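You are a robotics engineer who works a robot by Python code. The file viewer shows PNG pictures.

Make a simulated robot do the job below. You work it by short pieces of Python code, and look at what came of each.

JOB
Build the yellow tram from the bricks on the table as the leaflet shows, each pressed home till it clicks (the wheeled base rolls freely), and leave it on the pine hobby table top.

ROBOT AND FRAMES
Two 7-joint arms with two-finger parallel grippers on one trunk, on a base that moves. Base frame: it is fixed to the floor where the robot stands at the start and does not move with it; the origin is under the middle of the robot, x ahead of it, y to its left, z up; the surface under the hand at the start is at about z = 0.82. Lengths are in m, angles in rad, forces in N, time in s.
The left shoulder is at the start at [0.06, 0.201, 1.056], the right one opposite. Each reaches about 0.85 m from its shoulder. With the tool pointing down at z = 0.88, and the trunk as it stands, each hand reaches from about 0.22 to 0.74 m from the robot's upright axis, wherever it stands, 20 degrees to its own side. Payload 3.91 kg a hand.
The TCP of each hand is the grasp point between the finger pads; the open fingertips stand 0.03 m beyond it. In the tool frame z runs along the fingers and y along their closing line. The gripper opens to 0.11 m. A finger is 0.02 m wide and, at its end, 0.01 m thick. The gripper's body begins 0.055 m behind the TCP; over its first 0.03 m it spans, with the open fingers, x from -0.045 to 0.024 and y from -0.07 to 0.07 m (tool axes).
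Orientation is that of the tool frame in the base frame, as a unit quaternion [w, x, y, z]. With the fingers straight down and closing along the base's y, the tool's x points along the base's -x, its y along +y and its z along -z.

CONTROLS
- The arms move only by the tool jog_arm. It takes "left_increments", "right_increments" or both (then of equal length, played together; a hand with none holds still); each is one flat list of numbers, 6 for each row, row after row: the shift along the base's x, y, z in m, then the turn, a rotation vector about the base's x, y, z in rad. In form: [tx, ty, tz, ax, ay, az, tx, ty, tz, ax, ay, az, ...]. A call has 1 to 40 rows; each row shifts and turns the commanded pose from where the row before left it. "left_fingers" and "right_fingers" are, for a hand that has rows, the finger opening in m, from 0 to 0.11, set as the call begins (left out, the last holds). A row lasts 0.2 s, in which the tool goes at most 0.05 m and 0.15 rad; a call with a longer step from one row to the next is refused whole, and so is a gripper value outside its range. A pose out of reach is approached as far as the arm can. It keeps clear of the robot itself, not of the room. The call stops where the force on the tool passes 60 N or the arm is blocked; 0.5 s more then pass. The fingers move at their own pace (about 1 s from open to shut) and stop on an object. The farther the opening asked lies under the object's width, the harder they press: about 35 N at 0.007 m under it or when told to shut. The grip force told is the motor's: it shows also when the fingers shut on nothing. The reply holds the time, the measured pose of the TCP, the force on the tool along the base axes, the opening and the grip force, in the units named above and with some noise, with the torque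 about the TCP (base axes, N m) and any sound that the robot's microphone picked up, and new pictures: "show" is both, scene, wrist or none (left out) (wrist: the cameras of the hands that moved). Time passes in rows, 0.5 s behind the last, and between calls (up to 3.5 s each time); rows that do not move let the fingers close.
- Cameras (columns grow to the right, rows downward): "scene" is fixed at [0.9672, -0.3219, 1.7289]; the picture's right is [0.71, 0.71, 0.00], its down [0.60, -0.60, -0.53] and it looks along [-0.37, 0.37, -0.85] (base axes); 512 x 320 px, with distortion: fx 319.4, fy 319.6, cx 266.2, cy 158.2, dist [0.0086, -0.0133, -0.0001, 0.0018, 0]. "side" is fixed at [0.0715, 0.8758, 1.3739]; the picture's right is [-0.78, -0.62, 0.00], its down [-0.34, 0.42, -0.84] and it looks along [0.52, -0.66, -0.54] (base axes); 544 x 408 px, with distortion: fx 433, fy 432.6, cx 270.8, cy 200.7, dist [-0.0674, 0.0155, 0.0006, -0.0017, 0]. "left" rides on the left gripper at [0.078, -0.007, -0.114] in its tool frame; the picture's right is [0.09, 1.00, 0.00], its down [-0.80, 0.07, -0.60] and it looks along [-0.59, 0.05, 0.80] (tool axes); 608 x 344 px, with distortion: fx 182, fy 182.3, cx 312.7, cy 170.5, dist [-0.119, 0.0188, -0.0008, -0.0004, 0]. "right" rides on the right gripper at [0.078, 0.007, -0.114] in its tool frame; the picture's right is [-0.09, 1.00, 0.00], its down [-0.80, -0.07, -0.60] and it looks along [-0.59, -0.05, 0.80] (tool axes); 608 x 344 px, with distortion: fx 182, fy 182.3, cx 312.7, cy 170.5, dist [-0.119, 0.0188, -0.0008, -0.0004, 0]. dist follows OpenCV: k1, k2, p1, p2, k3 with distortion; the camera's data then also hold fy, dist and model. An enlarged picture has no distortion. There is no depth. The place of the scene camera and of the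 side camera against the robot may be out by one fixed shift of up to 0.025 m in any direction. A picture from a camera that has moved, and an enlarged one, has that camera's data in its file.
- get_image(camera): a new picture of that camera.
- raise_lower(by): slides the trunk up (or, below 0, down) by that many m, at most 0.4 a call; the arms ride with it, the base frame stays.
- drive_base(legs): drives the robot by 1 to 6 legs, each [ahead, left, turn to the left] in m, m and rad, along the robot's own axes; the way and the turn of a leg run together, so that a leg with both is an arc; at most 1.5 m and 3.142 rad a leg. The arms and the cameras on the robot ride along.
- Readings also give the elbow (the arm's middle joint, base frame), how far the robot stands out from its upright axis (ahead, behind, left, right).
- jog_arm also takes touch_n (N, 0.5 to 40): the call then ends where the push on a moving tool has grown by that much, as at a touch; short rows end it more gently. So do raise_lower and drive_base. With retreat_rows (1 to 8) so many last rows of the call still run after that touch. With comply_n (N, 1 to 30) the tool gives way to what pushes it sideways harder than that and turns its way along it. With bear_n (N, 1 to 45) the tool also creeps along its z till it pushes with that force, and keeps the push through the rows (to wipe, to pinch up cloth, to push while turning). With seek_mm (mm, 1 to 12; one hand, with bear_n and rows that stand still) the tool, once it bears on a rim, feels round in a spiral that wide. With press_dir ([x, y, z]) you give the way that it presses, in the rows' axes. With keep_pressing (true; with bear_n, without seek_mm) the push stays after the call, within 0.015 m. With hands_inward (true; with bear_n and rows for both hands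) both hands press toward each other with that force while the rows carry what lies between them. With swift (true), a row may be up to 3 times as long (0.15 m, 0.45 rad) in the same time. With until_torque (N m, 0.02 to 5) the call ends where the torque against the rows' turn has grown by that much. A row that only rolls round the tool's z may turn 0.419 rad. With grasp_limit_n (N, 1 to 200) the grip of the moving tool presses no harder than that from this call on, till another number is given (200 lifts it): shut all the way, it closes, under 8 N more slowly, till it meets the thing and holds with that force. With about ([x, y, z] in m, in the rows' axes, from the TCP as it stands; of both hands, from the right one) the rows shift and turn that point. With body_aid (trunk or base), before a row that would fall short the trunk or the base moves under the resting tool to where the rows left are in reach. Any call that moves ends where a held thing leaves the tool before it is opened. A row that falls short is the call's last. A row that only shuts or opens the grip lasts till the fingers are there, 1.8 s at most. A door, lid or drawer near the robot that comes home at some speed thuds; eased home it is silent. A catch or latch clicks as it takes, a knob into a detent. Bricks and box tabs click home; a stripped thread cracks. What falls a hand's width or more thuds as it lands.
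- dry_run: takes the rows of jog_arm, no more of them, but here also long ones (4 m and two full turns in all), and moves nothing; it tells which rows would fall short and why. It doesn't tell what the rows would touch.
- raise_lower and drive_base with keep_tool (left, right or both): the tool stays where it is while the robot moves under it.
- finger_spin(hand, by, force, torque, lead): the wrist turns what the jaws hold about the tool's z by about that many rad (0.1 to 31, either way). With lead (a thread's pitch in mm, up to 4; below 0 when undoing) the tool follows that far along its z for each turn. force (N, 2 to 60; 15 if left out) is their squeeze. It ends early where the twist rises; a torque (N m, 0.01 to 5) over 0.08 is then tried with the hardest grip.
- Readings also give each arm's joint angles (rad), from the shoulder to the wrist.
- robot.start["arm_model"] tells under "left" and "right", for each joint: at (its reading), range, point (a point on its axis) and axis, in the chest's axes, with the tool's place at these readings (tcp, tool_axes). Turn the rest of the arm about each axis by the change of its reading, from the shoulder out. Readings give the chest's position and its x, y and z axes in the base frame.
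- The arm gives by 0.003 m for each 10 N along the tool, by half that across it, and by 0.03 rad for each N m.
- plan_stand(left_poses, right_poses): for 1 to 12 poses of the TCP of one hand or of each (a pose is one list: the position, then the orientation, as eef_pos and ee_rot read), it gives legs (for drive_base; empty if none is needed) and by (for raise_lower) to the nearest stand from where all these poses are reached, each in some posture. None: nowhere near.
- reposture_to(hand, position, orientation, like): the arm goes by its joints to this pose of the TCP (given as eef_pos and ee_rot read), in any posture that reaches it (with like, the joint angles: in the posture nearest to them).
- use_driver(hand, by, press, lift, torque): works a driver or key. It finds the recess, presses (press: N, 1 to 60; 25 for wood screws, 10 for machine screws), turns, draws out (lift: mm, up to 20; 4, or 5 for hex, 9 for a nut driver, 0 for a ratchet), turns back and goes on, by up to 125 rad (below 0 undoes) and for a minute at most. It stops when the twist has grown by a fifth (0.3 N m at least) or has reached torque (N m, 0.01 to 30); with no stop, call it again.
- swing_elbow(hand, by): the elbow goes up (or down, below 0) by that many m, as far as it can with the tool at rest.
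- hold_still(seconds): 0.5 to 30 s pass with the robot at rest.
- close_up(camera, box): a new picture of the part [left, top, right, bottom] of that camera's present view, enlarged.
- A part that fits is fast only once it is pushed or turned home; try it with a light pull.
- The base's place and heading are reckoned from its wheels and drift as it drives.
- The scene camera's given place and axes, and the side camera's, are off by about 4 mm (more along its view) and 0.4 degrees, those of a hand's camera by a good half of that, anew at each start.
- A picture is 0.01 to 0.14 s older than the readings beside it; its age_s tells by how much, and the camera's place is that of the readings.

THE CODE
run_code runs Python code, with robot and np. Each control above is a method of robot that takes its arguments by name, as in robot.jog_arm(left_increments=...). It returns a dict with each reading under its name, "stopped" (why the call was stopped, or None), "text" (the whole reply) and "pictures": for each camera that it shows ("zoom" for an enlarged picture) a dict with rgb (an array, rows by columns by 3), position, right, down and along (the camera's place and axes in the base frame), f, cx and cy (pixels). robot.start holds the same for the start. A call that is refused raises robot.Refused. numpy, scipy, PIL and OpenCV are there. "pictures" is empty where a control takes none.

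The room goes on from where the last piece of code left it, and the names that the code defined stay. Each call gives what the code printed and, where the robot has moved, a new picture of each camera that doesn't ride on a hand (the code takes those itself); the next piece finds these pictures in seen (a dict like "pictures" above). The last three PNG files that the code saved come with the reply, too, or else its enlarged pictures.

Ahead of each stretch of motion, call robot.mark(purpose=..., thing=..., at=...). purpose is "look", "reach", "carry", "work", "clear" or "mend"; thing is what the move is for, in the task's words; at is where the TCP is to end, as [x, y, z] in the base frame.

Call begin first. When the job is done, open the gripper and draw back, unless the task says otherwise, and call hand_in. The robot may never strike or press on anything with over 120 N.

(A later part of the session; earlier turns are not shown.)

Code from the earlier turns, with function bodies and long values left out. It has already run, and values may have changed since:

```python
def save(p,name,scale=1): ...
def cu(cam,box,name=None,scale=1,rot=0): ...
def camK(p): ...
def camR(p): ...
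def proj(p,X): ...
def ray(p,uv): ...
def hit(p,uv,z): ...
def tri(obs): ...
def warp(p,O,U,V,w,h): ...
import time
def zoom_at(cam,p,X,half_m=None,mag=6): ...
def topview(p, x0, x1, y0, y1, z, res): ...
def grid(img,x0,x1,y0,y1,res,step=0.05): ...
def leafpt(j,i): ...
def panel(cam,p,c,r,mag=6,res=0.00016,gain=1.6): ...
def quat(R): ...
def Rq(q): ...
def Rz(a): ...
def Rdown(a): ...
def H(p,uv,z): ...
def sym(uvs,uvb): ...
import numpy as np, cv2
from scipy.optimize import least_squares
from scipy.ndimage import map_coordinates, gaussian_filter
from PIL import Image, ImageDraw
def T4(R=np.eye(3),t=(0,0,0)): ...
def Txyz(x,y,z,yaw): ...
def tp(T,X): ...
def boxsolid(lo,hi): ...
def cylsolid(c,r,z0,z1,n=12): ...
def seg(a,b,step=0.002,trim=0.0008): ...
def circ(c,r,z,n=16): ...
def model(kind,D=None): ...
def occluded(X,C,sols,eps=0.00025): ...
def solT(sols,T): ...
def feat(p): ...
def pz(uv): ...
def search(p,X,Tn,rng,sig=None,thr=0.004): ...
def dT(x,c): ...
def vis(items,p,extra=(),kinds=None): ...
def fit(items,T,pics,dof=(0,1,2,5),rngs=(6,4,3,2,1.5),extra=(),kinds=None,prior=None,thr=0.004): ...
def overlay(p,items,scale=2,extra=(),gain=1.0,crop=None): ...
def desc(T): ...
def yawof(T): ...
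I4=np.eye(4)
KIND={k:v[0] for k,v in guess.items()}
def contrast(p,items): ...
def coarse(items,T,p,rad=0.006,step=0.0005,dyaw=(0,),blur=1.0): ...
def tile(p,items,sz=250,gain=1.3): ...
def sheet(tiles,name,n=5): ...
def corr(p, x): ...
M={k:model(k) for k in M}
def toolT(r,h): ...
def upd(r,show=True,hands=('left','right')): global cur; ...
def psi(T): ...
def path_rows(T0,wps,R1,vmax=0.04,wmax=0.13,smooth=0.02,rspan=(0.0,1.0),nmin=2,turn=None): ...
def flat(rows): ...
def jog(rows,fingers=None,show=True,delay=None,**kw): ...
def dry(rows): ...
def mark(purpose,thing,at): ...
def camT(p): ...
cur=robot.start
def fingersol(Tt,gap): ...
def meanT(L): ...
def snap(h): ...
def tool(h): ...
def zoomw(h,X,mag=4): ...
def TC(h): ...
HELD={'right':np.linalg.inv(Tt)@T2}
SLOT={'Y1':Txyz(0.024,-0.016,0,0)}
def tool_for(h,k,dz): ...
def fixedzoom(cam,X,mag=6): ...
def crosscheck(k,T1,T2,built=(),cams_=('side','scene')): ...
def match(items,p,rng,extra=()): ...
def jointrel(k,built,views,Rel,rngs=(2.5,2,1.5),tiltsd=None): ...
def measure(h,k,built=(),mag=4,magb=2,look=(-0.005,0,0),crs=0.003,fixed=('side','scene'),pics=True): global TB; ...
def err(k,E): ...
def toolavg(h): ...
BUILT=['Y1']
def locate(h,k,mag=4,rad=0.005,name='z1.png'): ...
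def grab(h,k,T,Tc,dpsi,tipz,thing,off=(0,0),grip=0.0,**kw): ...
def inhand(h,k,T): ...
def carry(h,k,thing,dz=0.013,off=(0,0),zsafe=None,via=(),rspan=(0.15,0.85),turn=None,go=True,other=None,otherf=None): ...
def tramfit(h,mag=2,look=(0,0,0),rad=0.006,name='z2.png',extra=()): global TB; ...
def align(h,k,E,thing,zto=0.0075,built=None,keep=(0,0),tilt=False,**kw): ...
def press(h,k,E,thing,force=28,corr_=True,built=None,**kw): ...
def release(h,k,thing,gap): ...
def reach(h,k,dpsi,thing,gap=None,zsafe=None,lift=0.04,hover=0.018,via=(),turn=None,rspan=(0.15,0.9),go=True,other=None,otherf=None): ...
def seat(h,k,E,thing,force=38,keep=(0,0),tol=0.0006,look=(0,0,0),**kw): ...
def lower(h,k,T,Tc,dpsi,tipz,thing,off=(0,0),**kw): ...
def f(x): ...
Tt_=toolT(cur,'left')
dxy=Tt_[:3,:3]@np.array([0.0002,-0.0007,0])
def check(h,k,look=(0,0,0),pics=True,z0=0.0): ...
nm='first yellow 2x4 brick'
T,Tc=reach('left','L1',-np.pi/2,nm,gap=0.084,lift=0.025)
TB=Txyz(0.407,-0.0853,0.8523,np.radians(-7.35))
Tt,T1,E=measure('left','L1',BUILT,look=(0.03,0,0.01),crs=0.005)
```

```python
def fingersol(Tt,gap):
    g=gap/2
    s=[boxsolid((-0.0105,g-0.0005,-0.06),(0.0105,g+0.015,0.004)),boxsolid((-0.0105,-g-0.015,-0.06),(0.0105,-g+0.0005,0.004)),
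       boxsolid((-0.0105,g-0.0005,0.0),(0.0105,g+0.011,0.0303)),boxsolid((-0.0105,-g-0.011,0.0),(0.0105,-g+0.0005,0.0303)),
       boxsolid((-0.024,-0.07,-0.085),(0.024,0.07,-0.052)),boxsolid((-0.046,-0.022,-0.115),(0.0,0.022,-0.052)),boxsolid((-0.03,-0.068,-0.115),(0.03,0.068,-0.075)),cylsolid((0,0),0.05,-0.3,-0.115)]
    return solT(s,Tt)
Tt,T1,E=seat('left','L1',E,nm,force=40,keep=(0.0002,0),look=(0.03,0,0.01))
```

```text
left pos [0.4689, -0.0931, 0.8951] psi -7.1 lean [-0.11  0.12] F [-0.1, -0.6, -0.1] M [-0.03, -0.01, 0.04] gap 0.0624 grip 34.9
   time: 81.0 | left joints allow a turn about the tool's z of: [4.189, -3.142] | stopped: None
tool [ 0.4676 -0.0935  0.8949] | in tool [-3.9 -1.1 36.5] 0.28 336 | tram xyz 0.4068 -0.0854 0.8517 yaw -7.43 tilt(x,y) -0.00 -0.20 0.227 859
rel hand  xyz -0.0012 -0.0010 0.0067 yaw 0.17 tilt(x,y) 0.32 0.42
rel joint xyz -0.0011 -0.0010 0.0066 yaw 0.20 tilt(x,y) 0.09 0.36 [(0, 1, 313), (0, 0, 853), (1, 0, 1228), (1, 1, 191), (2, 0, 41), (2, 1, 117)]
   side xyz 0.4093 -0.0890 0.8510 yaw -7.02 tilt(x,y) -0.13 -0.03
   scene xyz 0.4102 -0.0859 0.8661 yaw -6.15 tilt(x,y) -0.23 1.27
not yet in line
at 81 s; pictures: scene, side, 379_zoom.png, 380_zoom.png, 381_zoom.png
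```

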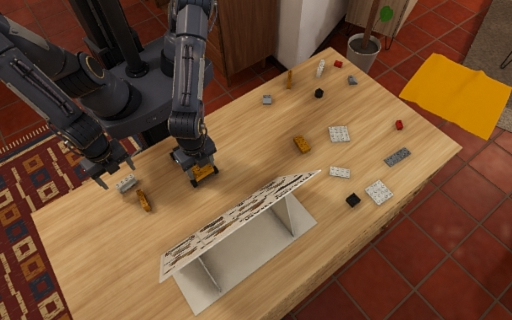

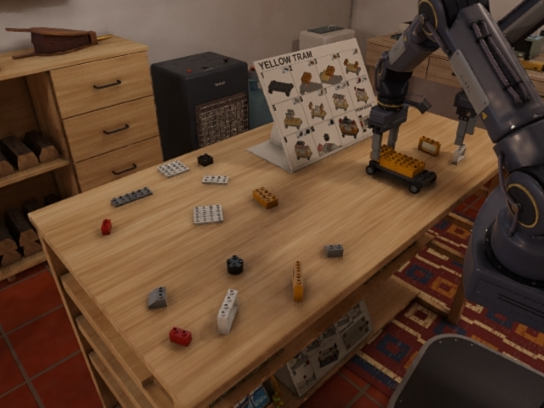

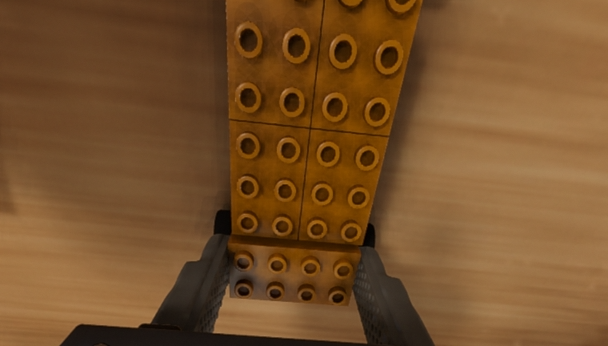

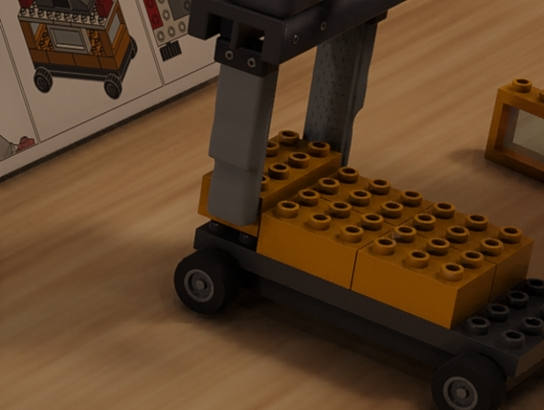

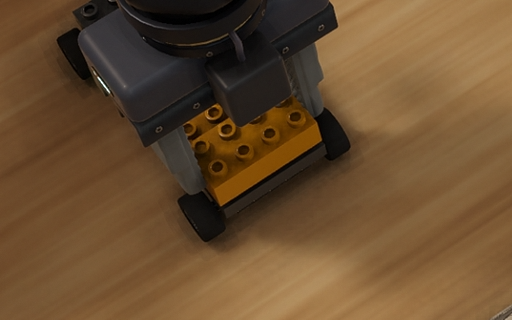

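```python
def nudge(h,k,E,thing,keep=(0,0),gain=0.9,dz=None,**kw):
    d,dy=err(k,E); d=d+TB[:3,:3]@np.array([keep[0],keep[1],0]); Tt=toolT(cur,h)
    if dz is None: dz=-np.clip(E[2,3]-0.006,0,0.001)
    if abs(dy)<np.radians(0.4): dy=0
    mark('carry',thing,Tt[:3,3]+[d[0],d[1],dz])
    jog({h:[[d[0]*gain,d[1]*gain,dz,0,0,dy]]})
    return measure(h,k,BUILT,**kw)
def inline(E,tol): return np.abs(E[:2,3]).max()<=tol and abs(yawof(E))<np.radians(0.9)
def finish(h,k,E,thing,force=38,keep=(0,0),tol=0.0006,look=(0,0,0),**kw):
    Tt=T1=None
    for i in range(2):
        if inline(E,tol) or E[2,3]<0.005: break
        Tt,T1,E=nudge(h,k,E,thing,keep=keep,look=look,pics=False,**kw)
    if not inline(E,tol):
        print('not yet in line'); return Tt,T1,E
    return press(h,k,E,thing,force=force,look=look,**kw)
def seat(h,k,E,thing,force=38,keep=(0,0),tol=0.0006,look=(0,0,0),**kw):
    Tt,T1,E=align(h,k,E,thing,keep=keep,look=look,pics=False,zto=0.008,**kw)
    return finish(h,k,E,thing,force,keep,tol,look,**kw)
Tt,T1,E=finish('left','L1',E,nm,force=40,keep=(0.0001,0),look=(0.03,0,0.01),fixed=('side',))
```

```text
left pos [0.4672, -0.0911, 0.8948] psi -7.1 lean [-0.11  0.12] F [-0.5, -0.7, 0.2] M [-0.02, 0.0, 0.0] gap 0.0624 grip 35.4
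   time: 81.7 | left joints allow a turn about the tool's z of: [4.189, -3.142] | stopped: None
tool [ 0.4673 -0.0913  0.895 ] | in tool [-3.8 -1.1 36.5] 0.282 343 | tram xyz 0.4066 -0.0855 0.8520 yaw -7.43 tilt(x,y) -0.10 -0.08 0.218 897
rel hand  xyz 0.0010 -0.0007 0.0064 yaw 0.23 tilt(x,y) 0.16 0.40
rel joint xyz 0.0010 -0.0006 0.0064 yaw 0.26 tilt(x,y) 0.05 0.31 [(0, 1, 312), (0, 0, 892), (1, 0, 1215), (1, 1, 187)]
   side xyz 0.4094 -0.0893 0.8509 yaw -7.05 tilt(x,y) -0.12 0.01
left pos [0.4665, -0.0917, 0.8951] psi -7.1 lean [-0.11  0.12] F [-0.5, 0.1, 0.2] M [0.01, -0.02, 0.0] gap 0.0624 grip 35.2
   time: 82.3 | left joints allow a turn about the tool's z of: [4.189, -3.142] | stopped: None
tool [ 0.4661 -0.0924  0.8947] | in tool [-3.8 -1.1 36.5] 0.283 339 | tram xyz 0.4066 -0.0855 0.8523 yaw -7.46 tilt(x,y) -0.15 -0.39 0.208 899
rel hand  xyz -0.0001 0.0002 0.0058 yaw 0.21 tilt(x,y) 0.44 0.44
rel joint xyz 0.0000 0.0002 0.0056 yaw 0.33 tilt(x,y) 0.12 0.35 [(0, 1, 310), (0, 0, 893), (1, 0, 1222), (1, 1, 189)]
   side xyz 0.4093 -0.0890 0.8510 yaw -7.02 tilt(x,y) -0.13 -0.01
left pos [0.4692, -0.094, 0.8887] psi -7.6 lean [ 0.56 -0.15] F [0.4, -0.2, 2.5] M [0.11, -0.02, 0.02] gap 0.0624 grip 34.8
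   time: 85.6 | left joints allow a turn about the tool's z of: [4.189, -3.142] | heard: click | stopped in row 14 (left hand): the force on the tool changed by as much as was asked; the commanded pose now lies on the row's line, as far along as the tool got | stopped: stopped in row 14 (left hand): the force on the tool changed by as much as was asked; the commanded pose now lies on the row's line, as far along as the tool got
tool [ 0.4678 -0.0939  0.8884] | in tool [-3.9 -1.1 36.7] 0.354 339 | tram xyz 0.4081 -0.0867 0.8516 yaw -7.78 tilt(x,y) 0.27 -0.41 0.215 894
rel hand  xyz -0.0001 -0.0003 0.0005 yaw -0.03 tilt(x,y) 0.42 1.17
rel joint xyz -0.0000 -0.0002 0.0001 yaw 0.13 tilt(x,y) 0.16 0.83 [(0, 1, 301), (0, 0, 888), (1, 0, 1222), (1, 1, 178)]
   side xyz 0.4122 -0.0909 0.8507 yaw -7.36 tilt(x,y) -0.08 0.04
at 86 s; pictures: scene, side, z1.png, z2.png, z3.png
```

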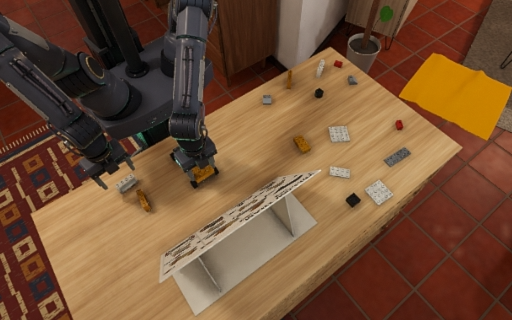

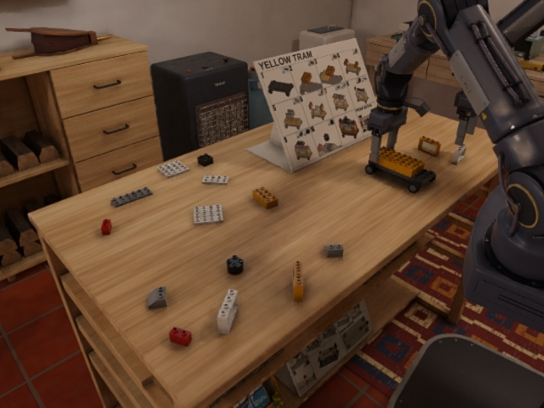

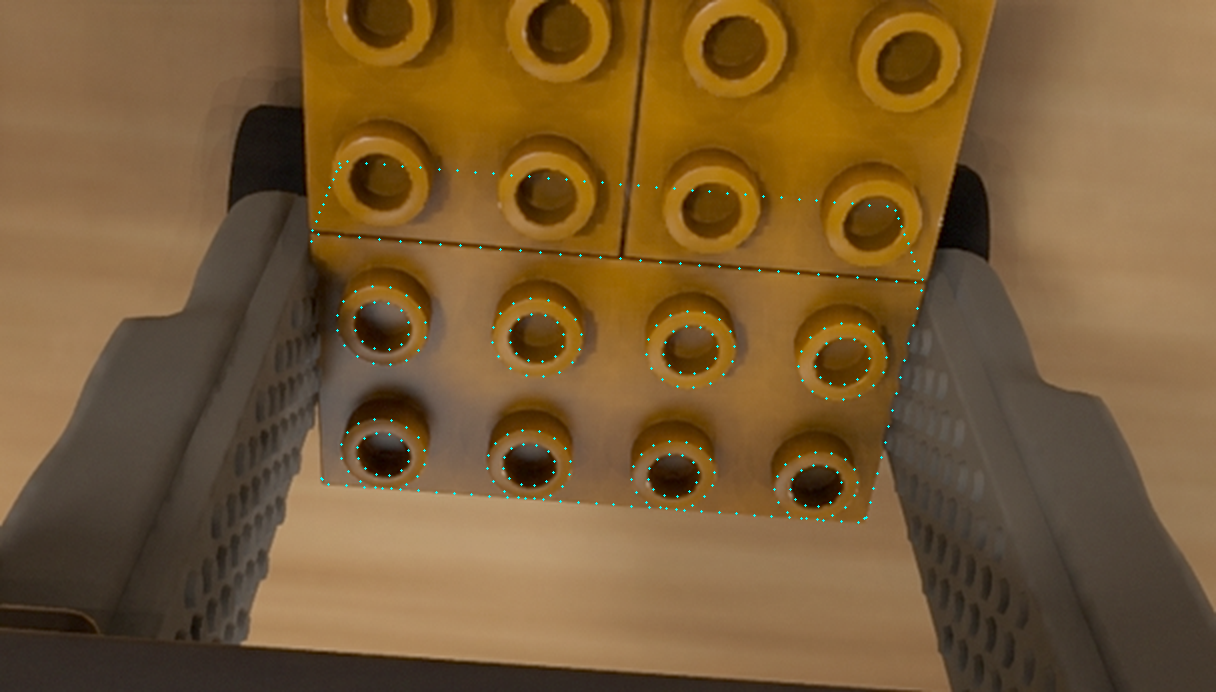

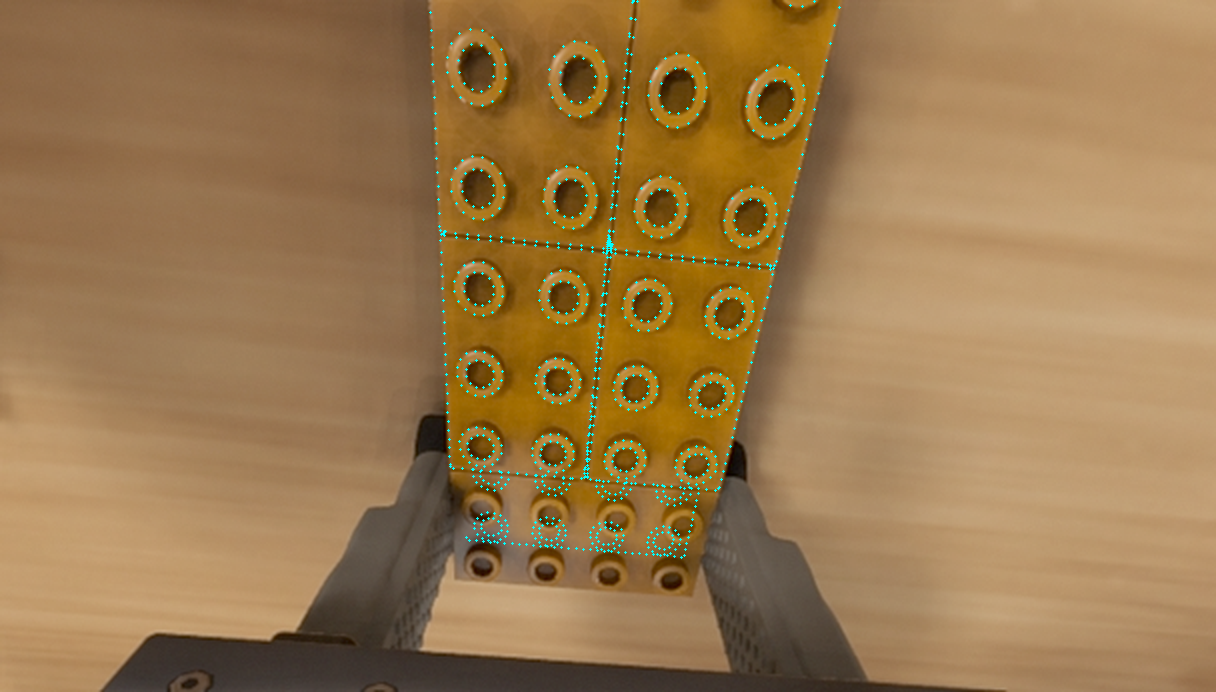

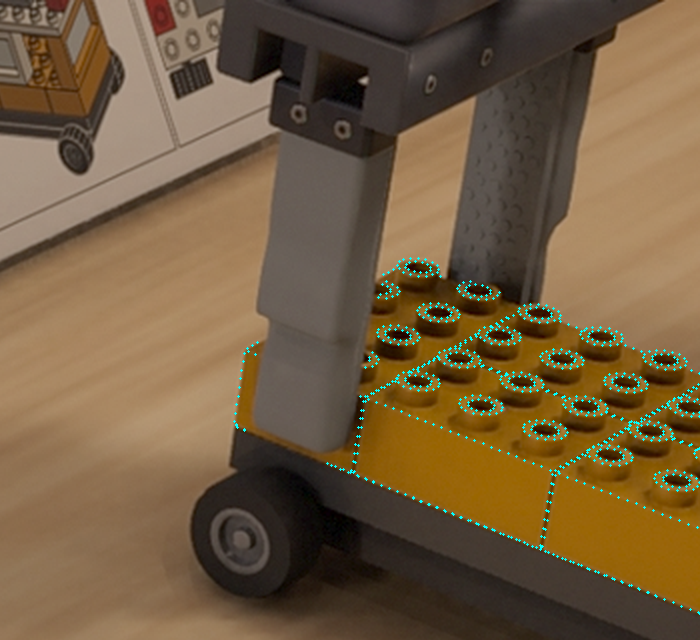

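```python
release('left','L1',nm,0.084)
nm='second yellow 2x4 brick'
T,Tc=reach('left','L2',np.pi/2,nm,lift=0.045,via=[[0.53,0.1,0.935]])
```

```text
18 rows [0.6095 0.2234 0.8917] every row is in reach
left pos [0.6114, 0.2216, 0.8917] psi 71.9 lean [-0.35 -0.11] F [-0.2, -0.4, 0.9] M [0.0, -0.02, 0.02] gap 0.0843 grip 0.0
   time: 90.8 | left joints allow a turn about the tool's z of: [4.712, -2.094] | stopped: None
L2 xyz 0.6117 0.2219 0.8208 yaw -18.47 tilt(x,y) 0.00 0.00 0.295 372 was [0.6095 0.2234]
at 91 s; pictures: scene, side, z1.png
```

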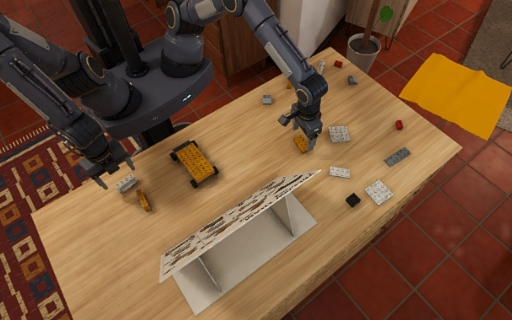

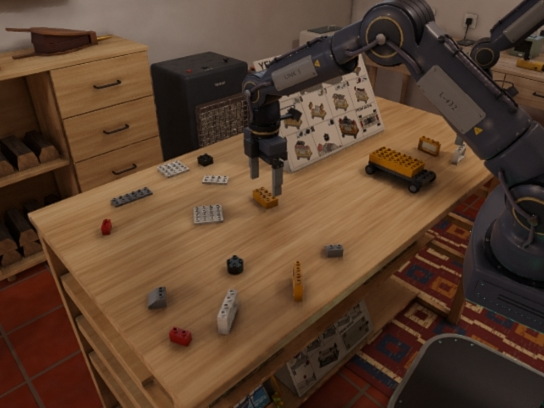

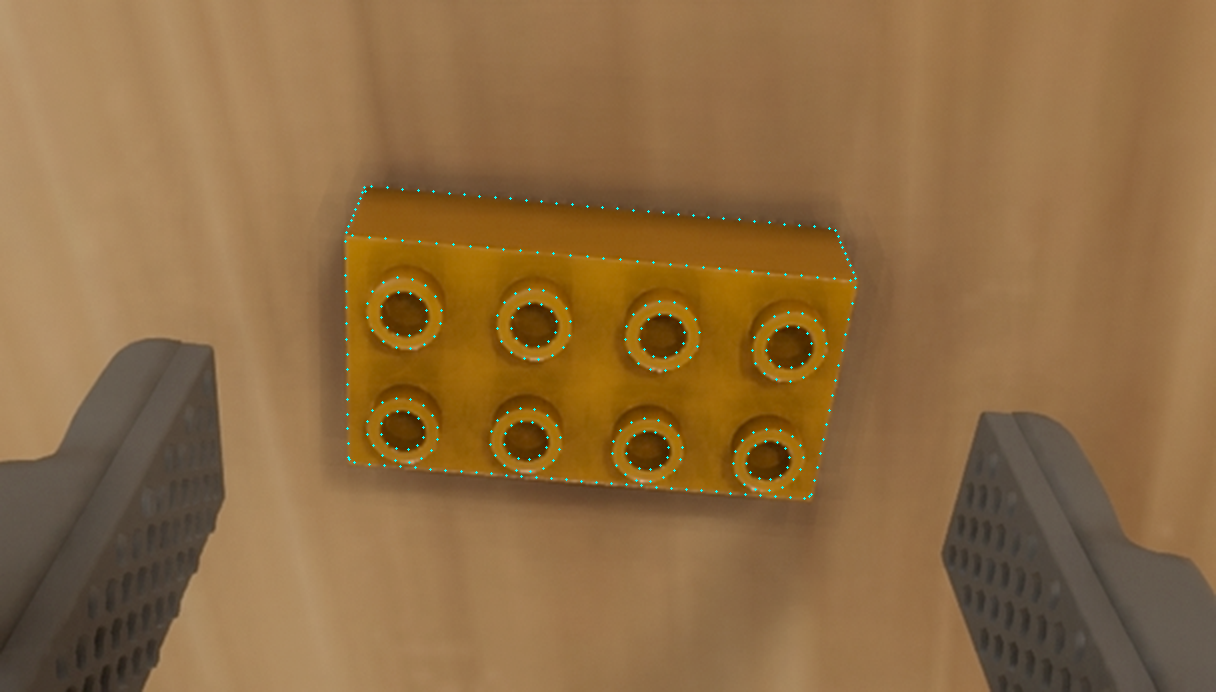

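```python
T2=grab('left','L2',T,Tc,np.pi/2,0.006,nm,off=(0,0.002))
rows=carry('left','L2',nm,dz=0.014,off=(-0.004,0))
Tt,T1,E=measure('left','L2',BUILT,look=(-0.05,0,0.01),crs=0.005,magb=3)
```

```text
left pos [0.612, 0.2252, 0.8556] psi 71.3 lean [-0.07  0.09] F [-0.3, 0.4, -0.6] M [0.0, -0.03, -0.02] gap 0.0625 grip 35.2
   time: 93.5 | left joints allow a turn about the tool's z of: [4.712, -2.094] | stopped: None
held xyz 0.6107 0.2213 0.8215 yaw -18.83 tilt(x,y) 0.00 0.00 0.293 | in tool [ 2.2 -1.2 34.9] tilt [-0.08  0.19]
22 rows; psi -7.6 [ 0.3432 -0.0766  0.9005] every row is in reach
left pos [0.3428, -0.0768, 0.8991] psi -7.3 lean [ 0.2  -0.47] F [-0.3, 0.1, -0.3] M [0.03, 0.01, 0.02] gap 0.0625 grip 35.1
   time: 98.3 | left joints allow a turn about the tool's z of: [4.538, -3.142] | stopped: None
tool [ 0.343  -0.0777  0.8994] | in tool [ 2.5 -1.  34.4] 0.299 346 | tram xyz 0.4100 -0.0875 0.8515 yaw -7.52 tilt(x,y) -1.08 -0.00 0.253 280
rel hand  xyz 0.0003 -0.0057 0.0148 yaw 0.15 tilt(x,y) -0.37 0.73
rel joint xyz 0.0003 -0.0053 0.0138 yaw 0.15 tilt(x,y) -0.51 -0.30 [(0, 1, 344), (0, 0, 272), (1, 0, 885), (1, 1, 154), (2, 0, 1307), (2, 1, 137)]
   side xyz 0.4065 -0.0813 0.8555 yaw -7.25 tilt(x,y) -0.21 -0.66
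   scene xyz 0.4063 -0.0823 0.8499 yaw -7.38 tilt(x,y) -0.43 -0.04
at 98 s; pictures: scene, side, z1.png, z2.png, z3.png
```

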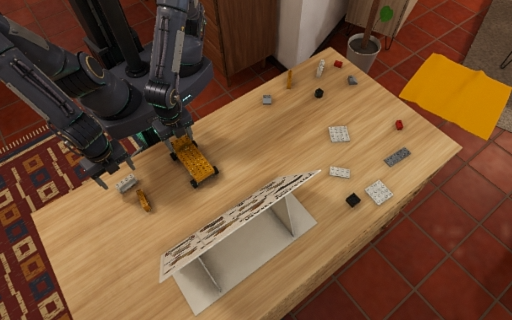

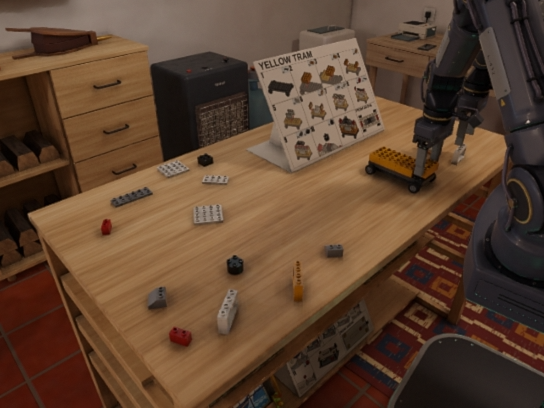

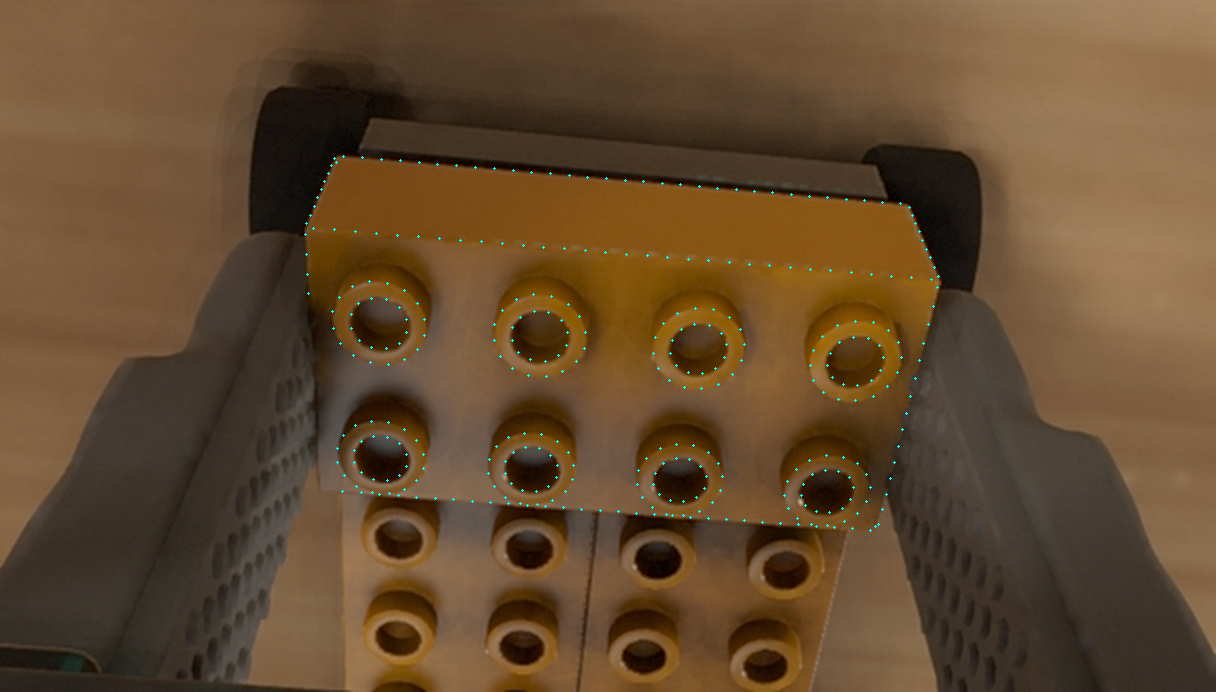

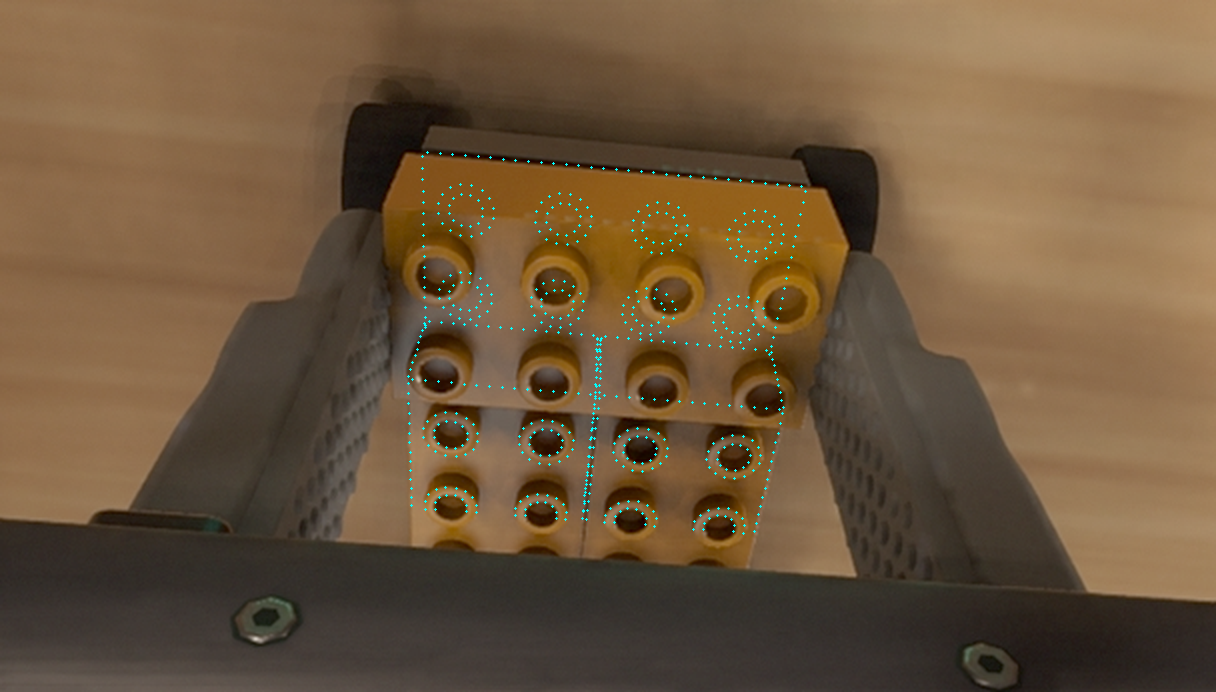

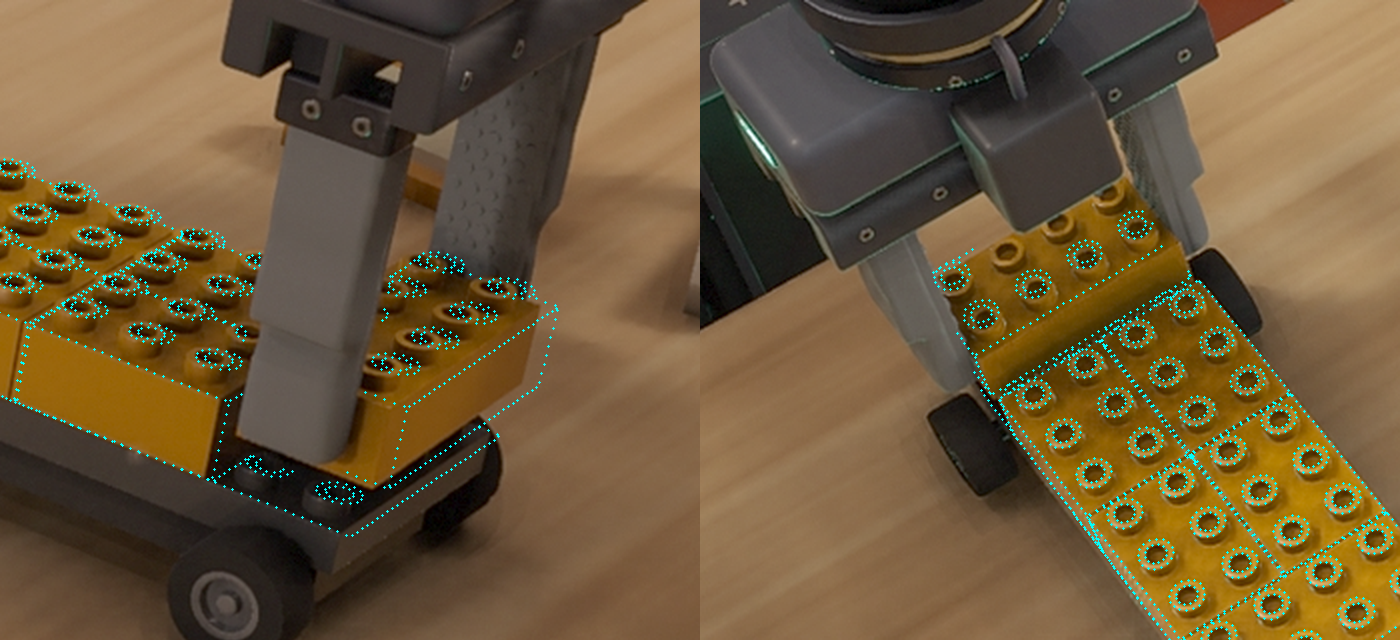

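```python
FOFF={'side':np.array([0.003,-0.003,-0.0008]),'scene':np.array([-0.003,0.004,-0.003])}
def level(T): return Txyz(*T[:3,3],yawof(T))
def jointrel(k,built,views,Rel,rngs=(2.5,2,1.5)):
    m=M[KIND[k]]; it=[(M['base'],I4)]+[(M[KIND[b]],SLOT[b]) for b in built]; As=[v[1] for v in views]; A0=[a.copy() for a in As]
    for rng in rngs:
        data=[]
        for j,(pics,_,wt) in enumerate(views):
            A=As[j]; tr=[(a,A@b) for a,b in it]; trs=[s for a,b in tr for s in solT(a['sol'],b)]
            for p,what in pics:
                if 't' in what:
                    o=match(tr,p,rng,solT(m['sol'],A@Rel))
                    if o is not None: data.append((j,0,p,tp(np.linalg.inv(A),o[0]),o[1],o[2],o[3]*wt))
                if 'p' in what:
                    o=match([(m,A@Rel)],p,rng,trs)
                    if o is not None: data.append((j,1,p,tp(np.linalg.inv(A@Rel),o[0]),o[1],o[2],o[3]*wt))
        S_=np.array([1e-3]*3+[1e-2]*3)
        def un(y): return dT(y[:6]*S_,Rel[:3,3])@Rel,[dT(y[6+6*j:12+6*j]*S_,A[:3,3])@A for j,A in enumerate(As)]
        def res(y):
            R_,A_=un(y); r=np.concatenate([w*((proj(p,tp(A_[j]@R_ if isp else A_[j],X))-q)*n).sum(1) for j,isp,p,X,q,n,w in data])
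            r=np.sign(r)*0.45*np.sqrt(np.log1p((r/0.45)**2))
            return np.concatenate([r,y*0.02]+[A[:2,2]*(300 if j==0 else 600) for j,A in enumerate(A_)]+[[(A_[j][2,3]-A0[j][2,3])*1500 for j in range(1,len(A_))]])
        s=least_squares(res,np.zeros(6+6*len(As)))
        Rel,As=un(s.x)
    R_,A_=Rel,As
    q=[(d[0],d[1],len(d[3]),round(float(np.median(np.abs(((proj(d[2],tp(As[d[0]]@Rel if d[1] else As[d[0]],d[3]))-d[4])*d[5]).sum(1)))),2)) for d in data if len(d[3])]
    return Rel,As,q
def measure(h,k,built=(),mag=4,magb=2,look=(-0.005,0,0),crs=0.003,fixed=('side','scene'),pics=True,free=None):
    global TB
    p,Tt=snap(h); m=M[KIND[k]]; it=[(M['base'],I4)]+[(M[KIND[b]],SLOT[b]) for b in built]
    T2=Tt@HELD[h] if free is None else TB@T4(t=(0,0,free))@SLOT[k]
    z=zoomw(h,tp(T2,[0,0,m['H']*0.6]),mag=mag)
    if free is None: T2,s2=fit([(m,I4)],T2,[z],dof=range(6),rngs=(4,3,2,1.5),extra=[s for a,b in it for s in solT(a['sol'],TB@b)])
    zb=zoomw(h,tp(TB,look),mag=magb); occ=list(zb['occ']); zb['occ']=occ+solT(m['sol'],T2)
    T1=coarse(it,TB,zb,crs); T1,s1=fit(it,T1,[zb],rngs=(4,3,2,1.5)); zb['occ']=occ
    if free is not None: T2=T1@T4(t=(0,0,free))@SLOT[k]
    Rel=np.linalg.inv(T1)@T2
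    print('in tool',np.round((np.linalg.inv(Tt)@T2)[:3,3]*1e3,1),'| tram',desc(T1),s1['med'],s1['n'])
    print('rel hand ',desc(np.linalg.inv(SLOT[k])@Rel))
    views=[([(z,'p'),(zb,'t')],T1,1.0)]; used=[]
    for cam in fixed:
        zf=fixedzoom(cam,T2[:3,3]); o=list(zf['occ']); A=T4(t=FOFF[cam])@level(T1); A[2,3]=0.852+FOFF[cam][2]; zf['occ']=o+solT(m['sol'],A@Rel)
        if len(vis([(a,A@b) for a,b in it],zf,zf['occ'])[0])<250: continue
        A=coarse(it,A,zf,0.005); A,s=fit(it,A,[zf],dof=(0,1,5),rngs=(2,2,1.5)); zf['occ']=o
        if s['med']<0.36: views.append(([(zf,'tp')],A,1.0)); used.append(cam)
        else: print('  drop',cam,s['med'])
    Rel,As,cnt=jointrel(k,built,views,Rel)
    print('REL joint',desc(np.linalg.inv(SLOT[k])@Rel),cnt)
    for cam,A in zip(used,As[1:]): print('  ',cam,desc(A))
    ims=[np.array(overlay(z,[(m,As[0]@Rel)],gain=1.4))[:,200:1016]]
    if pics:
        o=list(zb['occ']); zb['occ']=o+solT(m['sol'],As[0]@Rel); ims.append(np.array(overlay(zb,[(a,As[0]@b) for a,b in it],gain=1.5))[:,200:1016]); zb['occ']=o
        n=min(len(i) for i in ims); Image.fromarray(np.hstack([i[:n] for i in ims])).save('z1.png')
        if used:
            Image.fromarray(np.hstack([np.array(overlay(v[0][0][0],[(a,A@b) for a,b in it]+[(m,A@Rel)],scale=2,gain=1.5))[:640,150:850] for v,A in zip(views[1:],As[1:])])).save('z2.png')
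    else: Image.fromarray(ims[0]).save('z1.png')
    T1=As[0]; TB=level(T1); HELD[h]=np.linalg.inv(Tt)@T1@Rel
    return Tt,T1,np.linalg.inv(SLOT[k])@Rel
TB=Txyz(0.4095,-0.087,0.852,np.radians(-7.7))
Tt,T1,E=measure('left','L2',BUILT,look=(-0.05,0,0.01),crs=0.003,magb=3)
```

```text
in tool [ 2.5 -1.1 34.4] | tram xyz 0.4097 -0.0875 0.8507 yaw -7.57 tilt(x,y) 0.00 0.00 0.273 276
rel hand  xyz 0.0003 -0.0057 0.0143 yaw 0.19 tilt(x,y) -0.25 -0.35
REL joint xyz 0.0004 -0.0054 0.0139 yaw 0.34 tilt(x,y) -0.31 -0.34 [(0, 1, 346, 0.35), (0, 0, 273, 0.31), (1, 0, 1044, 0.28), (1, 1, 176, 0.56), (2, 0, 1303, 0.23), (2, 1, 151, 0.53)]
   side xyz 0.4110 -0.0891 0.8515 yaw -7.35 tilt(x,y) -0.02 -0.01
   scene xyz 0.4053 -0.0820 0.8486 yaw -7.29 tilt(x,y) -0.13 -0.00
at 98 s; pictures: z1.png, z2.png
```

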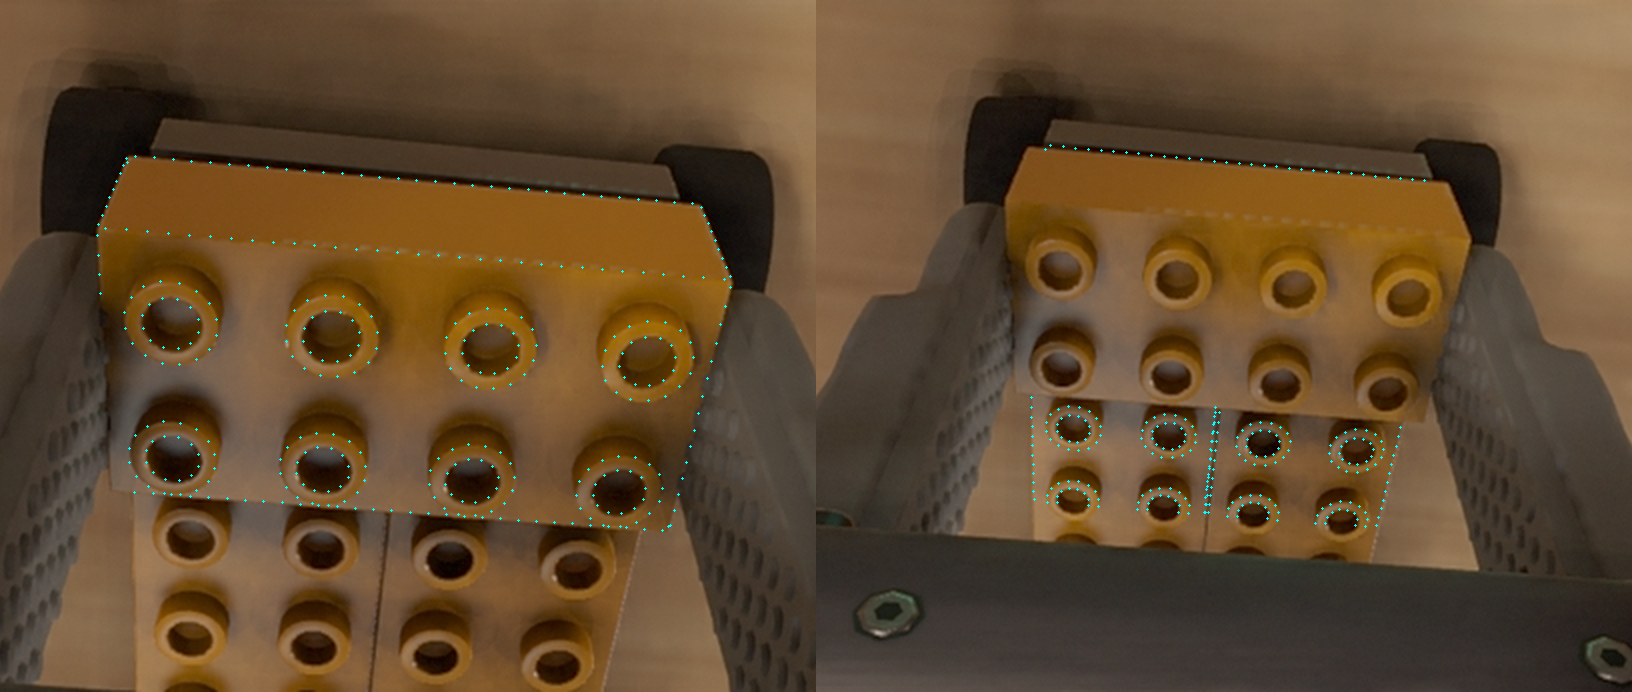

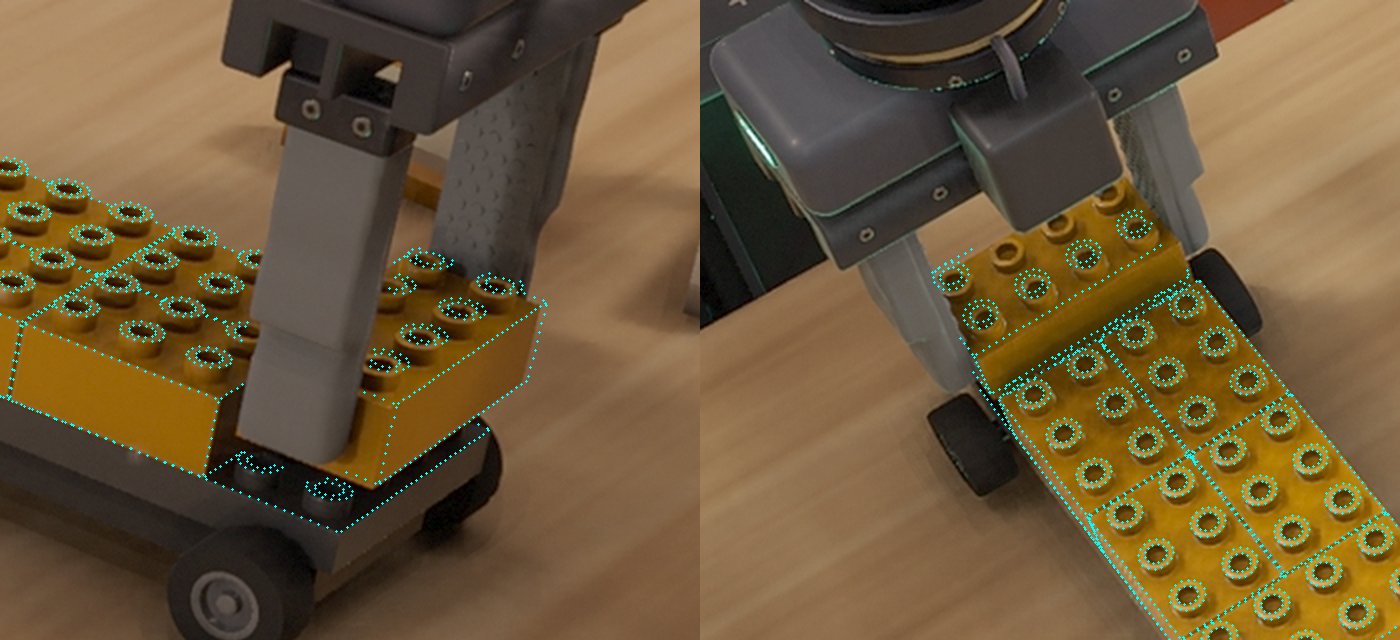

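```python
def escore(p,items,extra=()):
    X,Tn,K=vis(items,p,p.get('occ',[])+list(extra))
    if len(X)==0: return 0,0
    uv=proj(p,X); t=proj(p,X+Tn*1e-4)-uv; t/=np.maximum(np.linalg.norm(t,axis=1),1e-9)[:,None]; n=np.c_[-t[:,1],t[:,0]]
    h,w=p['rgb'].shape[:2]; ok=(uv[:,0]>2)&(uv[:,0]<w-3)&(uv[:,1]>2)&(uv[:,1]<h-3); uv=uv[ok]; n=n[ok]
    if len(uv)==0: return 0,0
    G=0
    for f in feat(p):
        a=uv+0.6*n; b=uv-0.6*n; G=G+(map_coordinates(f,[a[:,1],a[:,0]],order=1)-map_coordinates(f,[b[:,1],b[:,0]],order=1))**2
    return float((G**0.25).mean()),len(uv)
def multifit(it,T,z,rad,dzs=(-0.002,0,0.002),dof=(0,1,2,5),step=0.0005,rngs=(3,2,1.5)):
    best=None
    for dz in dzs:
        A=coarse(it,T4(t=(0,0,dz))@T,z,rad,step,blur=0.5); A,s=fit(it,A,[z],dof=dof,rngs=rngs); s['score']=escore(z,[(a,A@b) for a,b in it])[0]
        if best is None or s['score']>best[1]['score']: best=(A,s)
    return best
def measure(h,k,built=(),mag=4,magb=2,look=(-0.005,0,0),crs=0.003,fixed=('side','scene'),pics=True,free=None):
    global TB
    p,Tt=snap(h); m=M[KIND[k]]; it=[(M['base'],I4)]+[(M[KIND[b]],SLOT[b]) for b in built]
    T2=Tt@HELD[h] if free is None else TB@T4(t=(0,0,free))@SLOT[k]
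    z=zoomw(h,tp(T2,[0,0,m['H']*0.6]),mag=mag)
    if free is None: T2,s2=fit([(m,I4)],T2,[z],dof=range(6),rngs=(4,3,2,1.5),extra=[s for a,b in it for s in solT(a['sol'],TB@b)])
    zb=zoomw(h,tp(TB,look),mag=magb); occ=list(zb['occ']); zb['occ']=occ+solT(m['sol'],T2)
    T1,s1=multifit(it,TB,zb,crs); zb['occ']=occ
    if free is not None: T2=T1@T4(t=(0,0,free))@SLOT[k]
    Rel=np.linalg.inv(T1)@T2
    print('in tool',np.round((np.linalg.inv(Tt)@T2)[:3,3]*1e3,1),'| tram',desc(T1),s1['med'],s1['n'])
    print('rel hand ',desc(np.linalg.inv(SLOT[k])@Rel))
    views=[([(z,'tp'),(zb,'t')],T1,1.0)]; used=[]; starts=[Rel]
    for cam in fixed:
        zf=fixedzoom(cam,T2[:3,3]); o=list(zf['occ']); A=T4(t=FOFF[cam])@level(T1); A[2,3]=0.852+FOFF[cam][2]; zf['occ']=o+solT(m['sol'],A@Rel)
        if len(vis([(a,A@b) for a,b in it],zf,zf['occ'])[0])<250: continue
        A,s=multifit(it,A,zf,0.005,dzs=(0,),dof=(0,1,5),rngs=(2,1.5))
        if s['med']<0.36:
            zf['occ']=o+[s_ for a,b in it for s_ in solT(a['sol'],A@b)]
            if len(vis([(m,A@Rel)],zf,zf['occ'])[0])>40:
                B,s=multifit([(m,I4)],A@Rel,zf,0.0025,dzs=(0,),dof=(0,1),rngs=(2,1.5)); R_=np.linalg.inv(A)@B
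                print('rel',cam,desc(np.linalg.inv(SLOT[k])@R_)[:28],s['med'])
                if np.linalg.norm(R_[:3,3]-Rel[:3,3])>0.0008: starts.append(R_)
            views.append(([(zf,'tp')],A,1.0)); used.append(cam)
        else: print('  drop',cam,s['med'])
        zf['occ']=o
    best=None
    for R_ in starts:
        v=list(views); v[0]=(v[0][0],T2@np.linalg.inv(R_) if free is None else T1,1.0)
        R2,As,cnt=jointrel(k,built,v,R_); sc_=0
        for (ps,_,_),A in zip(v,As):
            tr=[(a,A@b) for a,b in it]
            for p_,what in ps:
                sc_+=escore(p_,tr,solT(m['sol'],A@R2))[0]
                if 'p' in what: sc_+=escore(p_,[(m,A@R2)],[s_ for a,b in tr for s_ in solT(a['sol'],b)])[0]
        if best is None or sc_>best[0]: best=(sc_,R2,As,cnt)
        if len(starts)>1: print('  start ->',desc(np.linalg.inv(SLOT[k])@R2)[:40],round(sc_,4))
    _,Rel,As,cnt=best
    print('REL joint',desc(np.linalg.inv(SLOT[k])@Rel),[(a,b,c,d) for a,b,c,d in cnt])
    tr=[(a,As[0]@b) for a,b in it]
    ims=[np.array(overlay(z,tr+[(m,As[0]@Rel)],gain=1.4))[:,200:1016]]
    if pics:
        ims.append(np.array(overlay(zb,tr+[(m,As[0]@Rel)],gain=1.5))[:,200:1016])
        n=min(len(i) for i in ims); Image.fromarray(np.hstack([i[:n] for i in ims])).save('z1.png')
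        if used:
            Image.fromarray(np.hstack([np.array(overlay(v[0][0][0],[(a,A@b) for a,b in it]+[(m,A@Rel)],scale=2,gain=1.5))[:640,150:850] for v,A in zip(views[1:],As[1:])])).save('z2.png')
    else: Image.fromarray(ims[0]).save('z1.png')
    T1=As[0]; TB=level(T1); HELD[h]=np.linalg.inv(Tt)@T1@Rel
    return Tt,T1,np.linalg.inv(SLOT[k])@Rel
t0=time.time()
Tt,T1,E=measure('left','L2',BUILT,look=(-0.05,0,0.01),crs=0.003,magb=3); print(time.time()-t0)
```

```text
in tool [ 2.4 -1.1 34.4] | tram xyz 0.4098 -0.0875 0.8507 yaw -7.58 tilt(x,y) 0.00 0.00 0.256 277
rel hand  xyz 0.0003 -0.0057 0.0143 yaw 0.21 tilt(x,y) -0.24 -0.34
rel side xyz -0.0030 -0.0056 0.0143 y 0.354
rel scene xyz 0.0006 -0.0028 0.0143 ya 0.292
  start -> xyz 0.0004 -0.0055 0.0141 yaw 0.32 tilt( 2.0911
  start -> xyz -0.0030 -0.0058 0.0143 yaw 0.21 tilt 1.8486
  start -> xyz 0.0005 -0.0028 0.0144 yaw 0.32 tilt( 1.8585
REL joint xyz 0.0004 -0.0055 0.0141 yaw 0.32 tilt(x,y) -0.28 -0.26 [(0, 0, 272, 0.38), (0, 1, 339, 0.35), (0, 0, 272, 0.29), (1, 0, 1050, 0.28), (1, 1, 171, 0.53), (2, 0, 1298, 0.24), (2, 1, 156, 0.62)]
27.076051712036133
at 98 s; pictures: z1.png, z2.png
```

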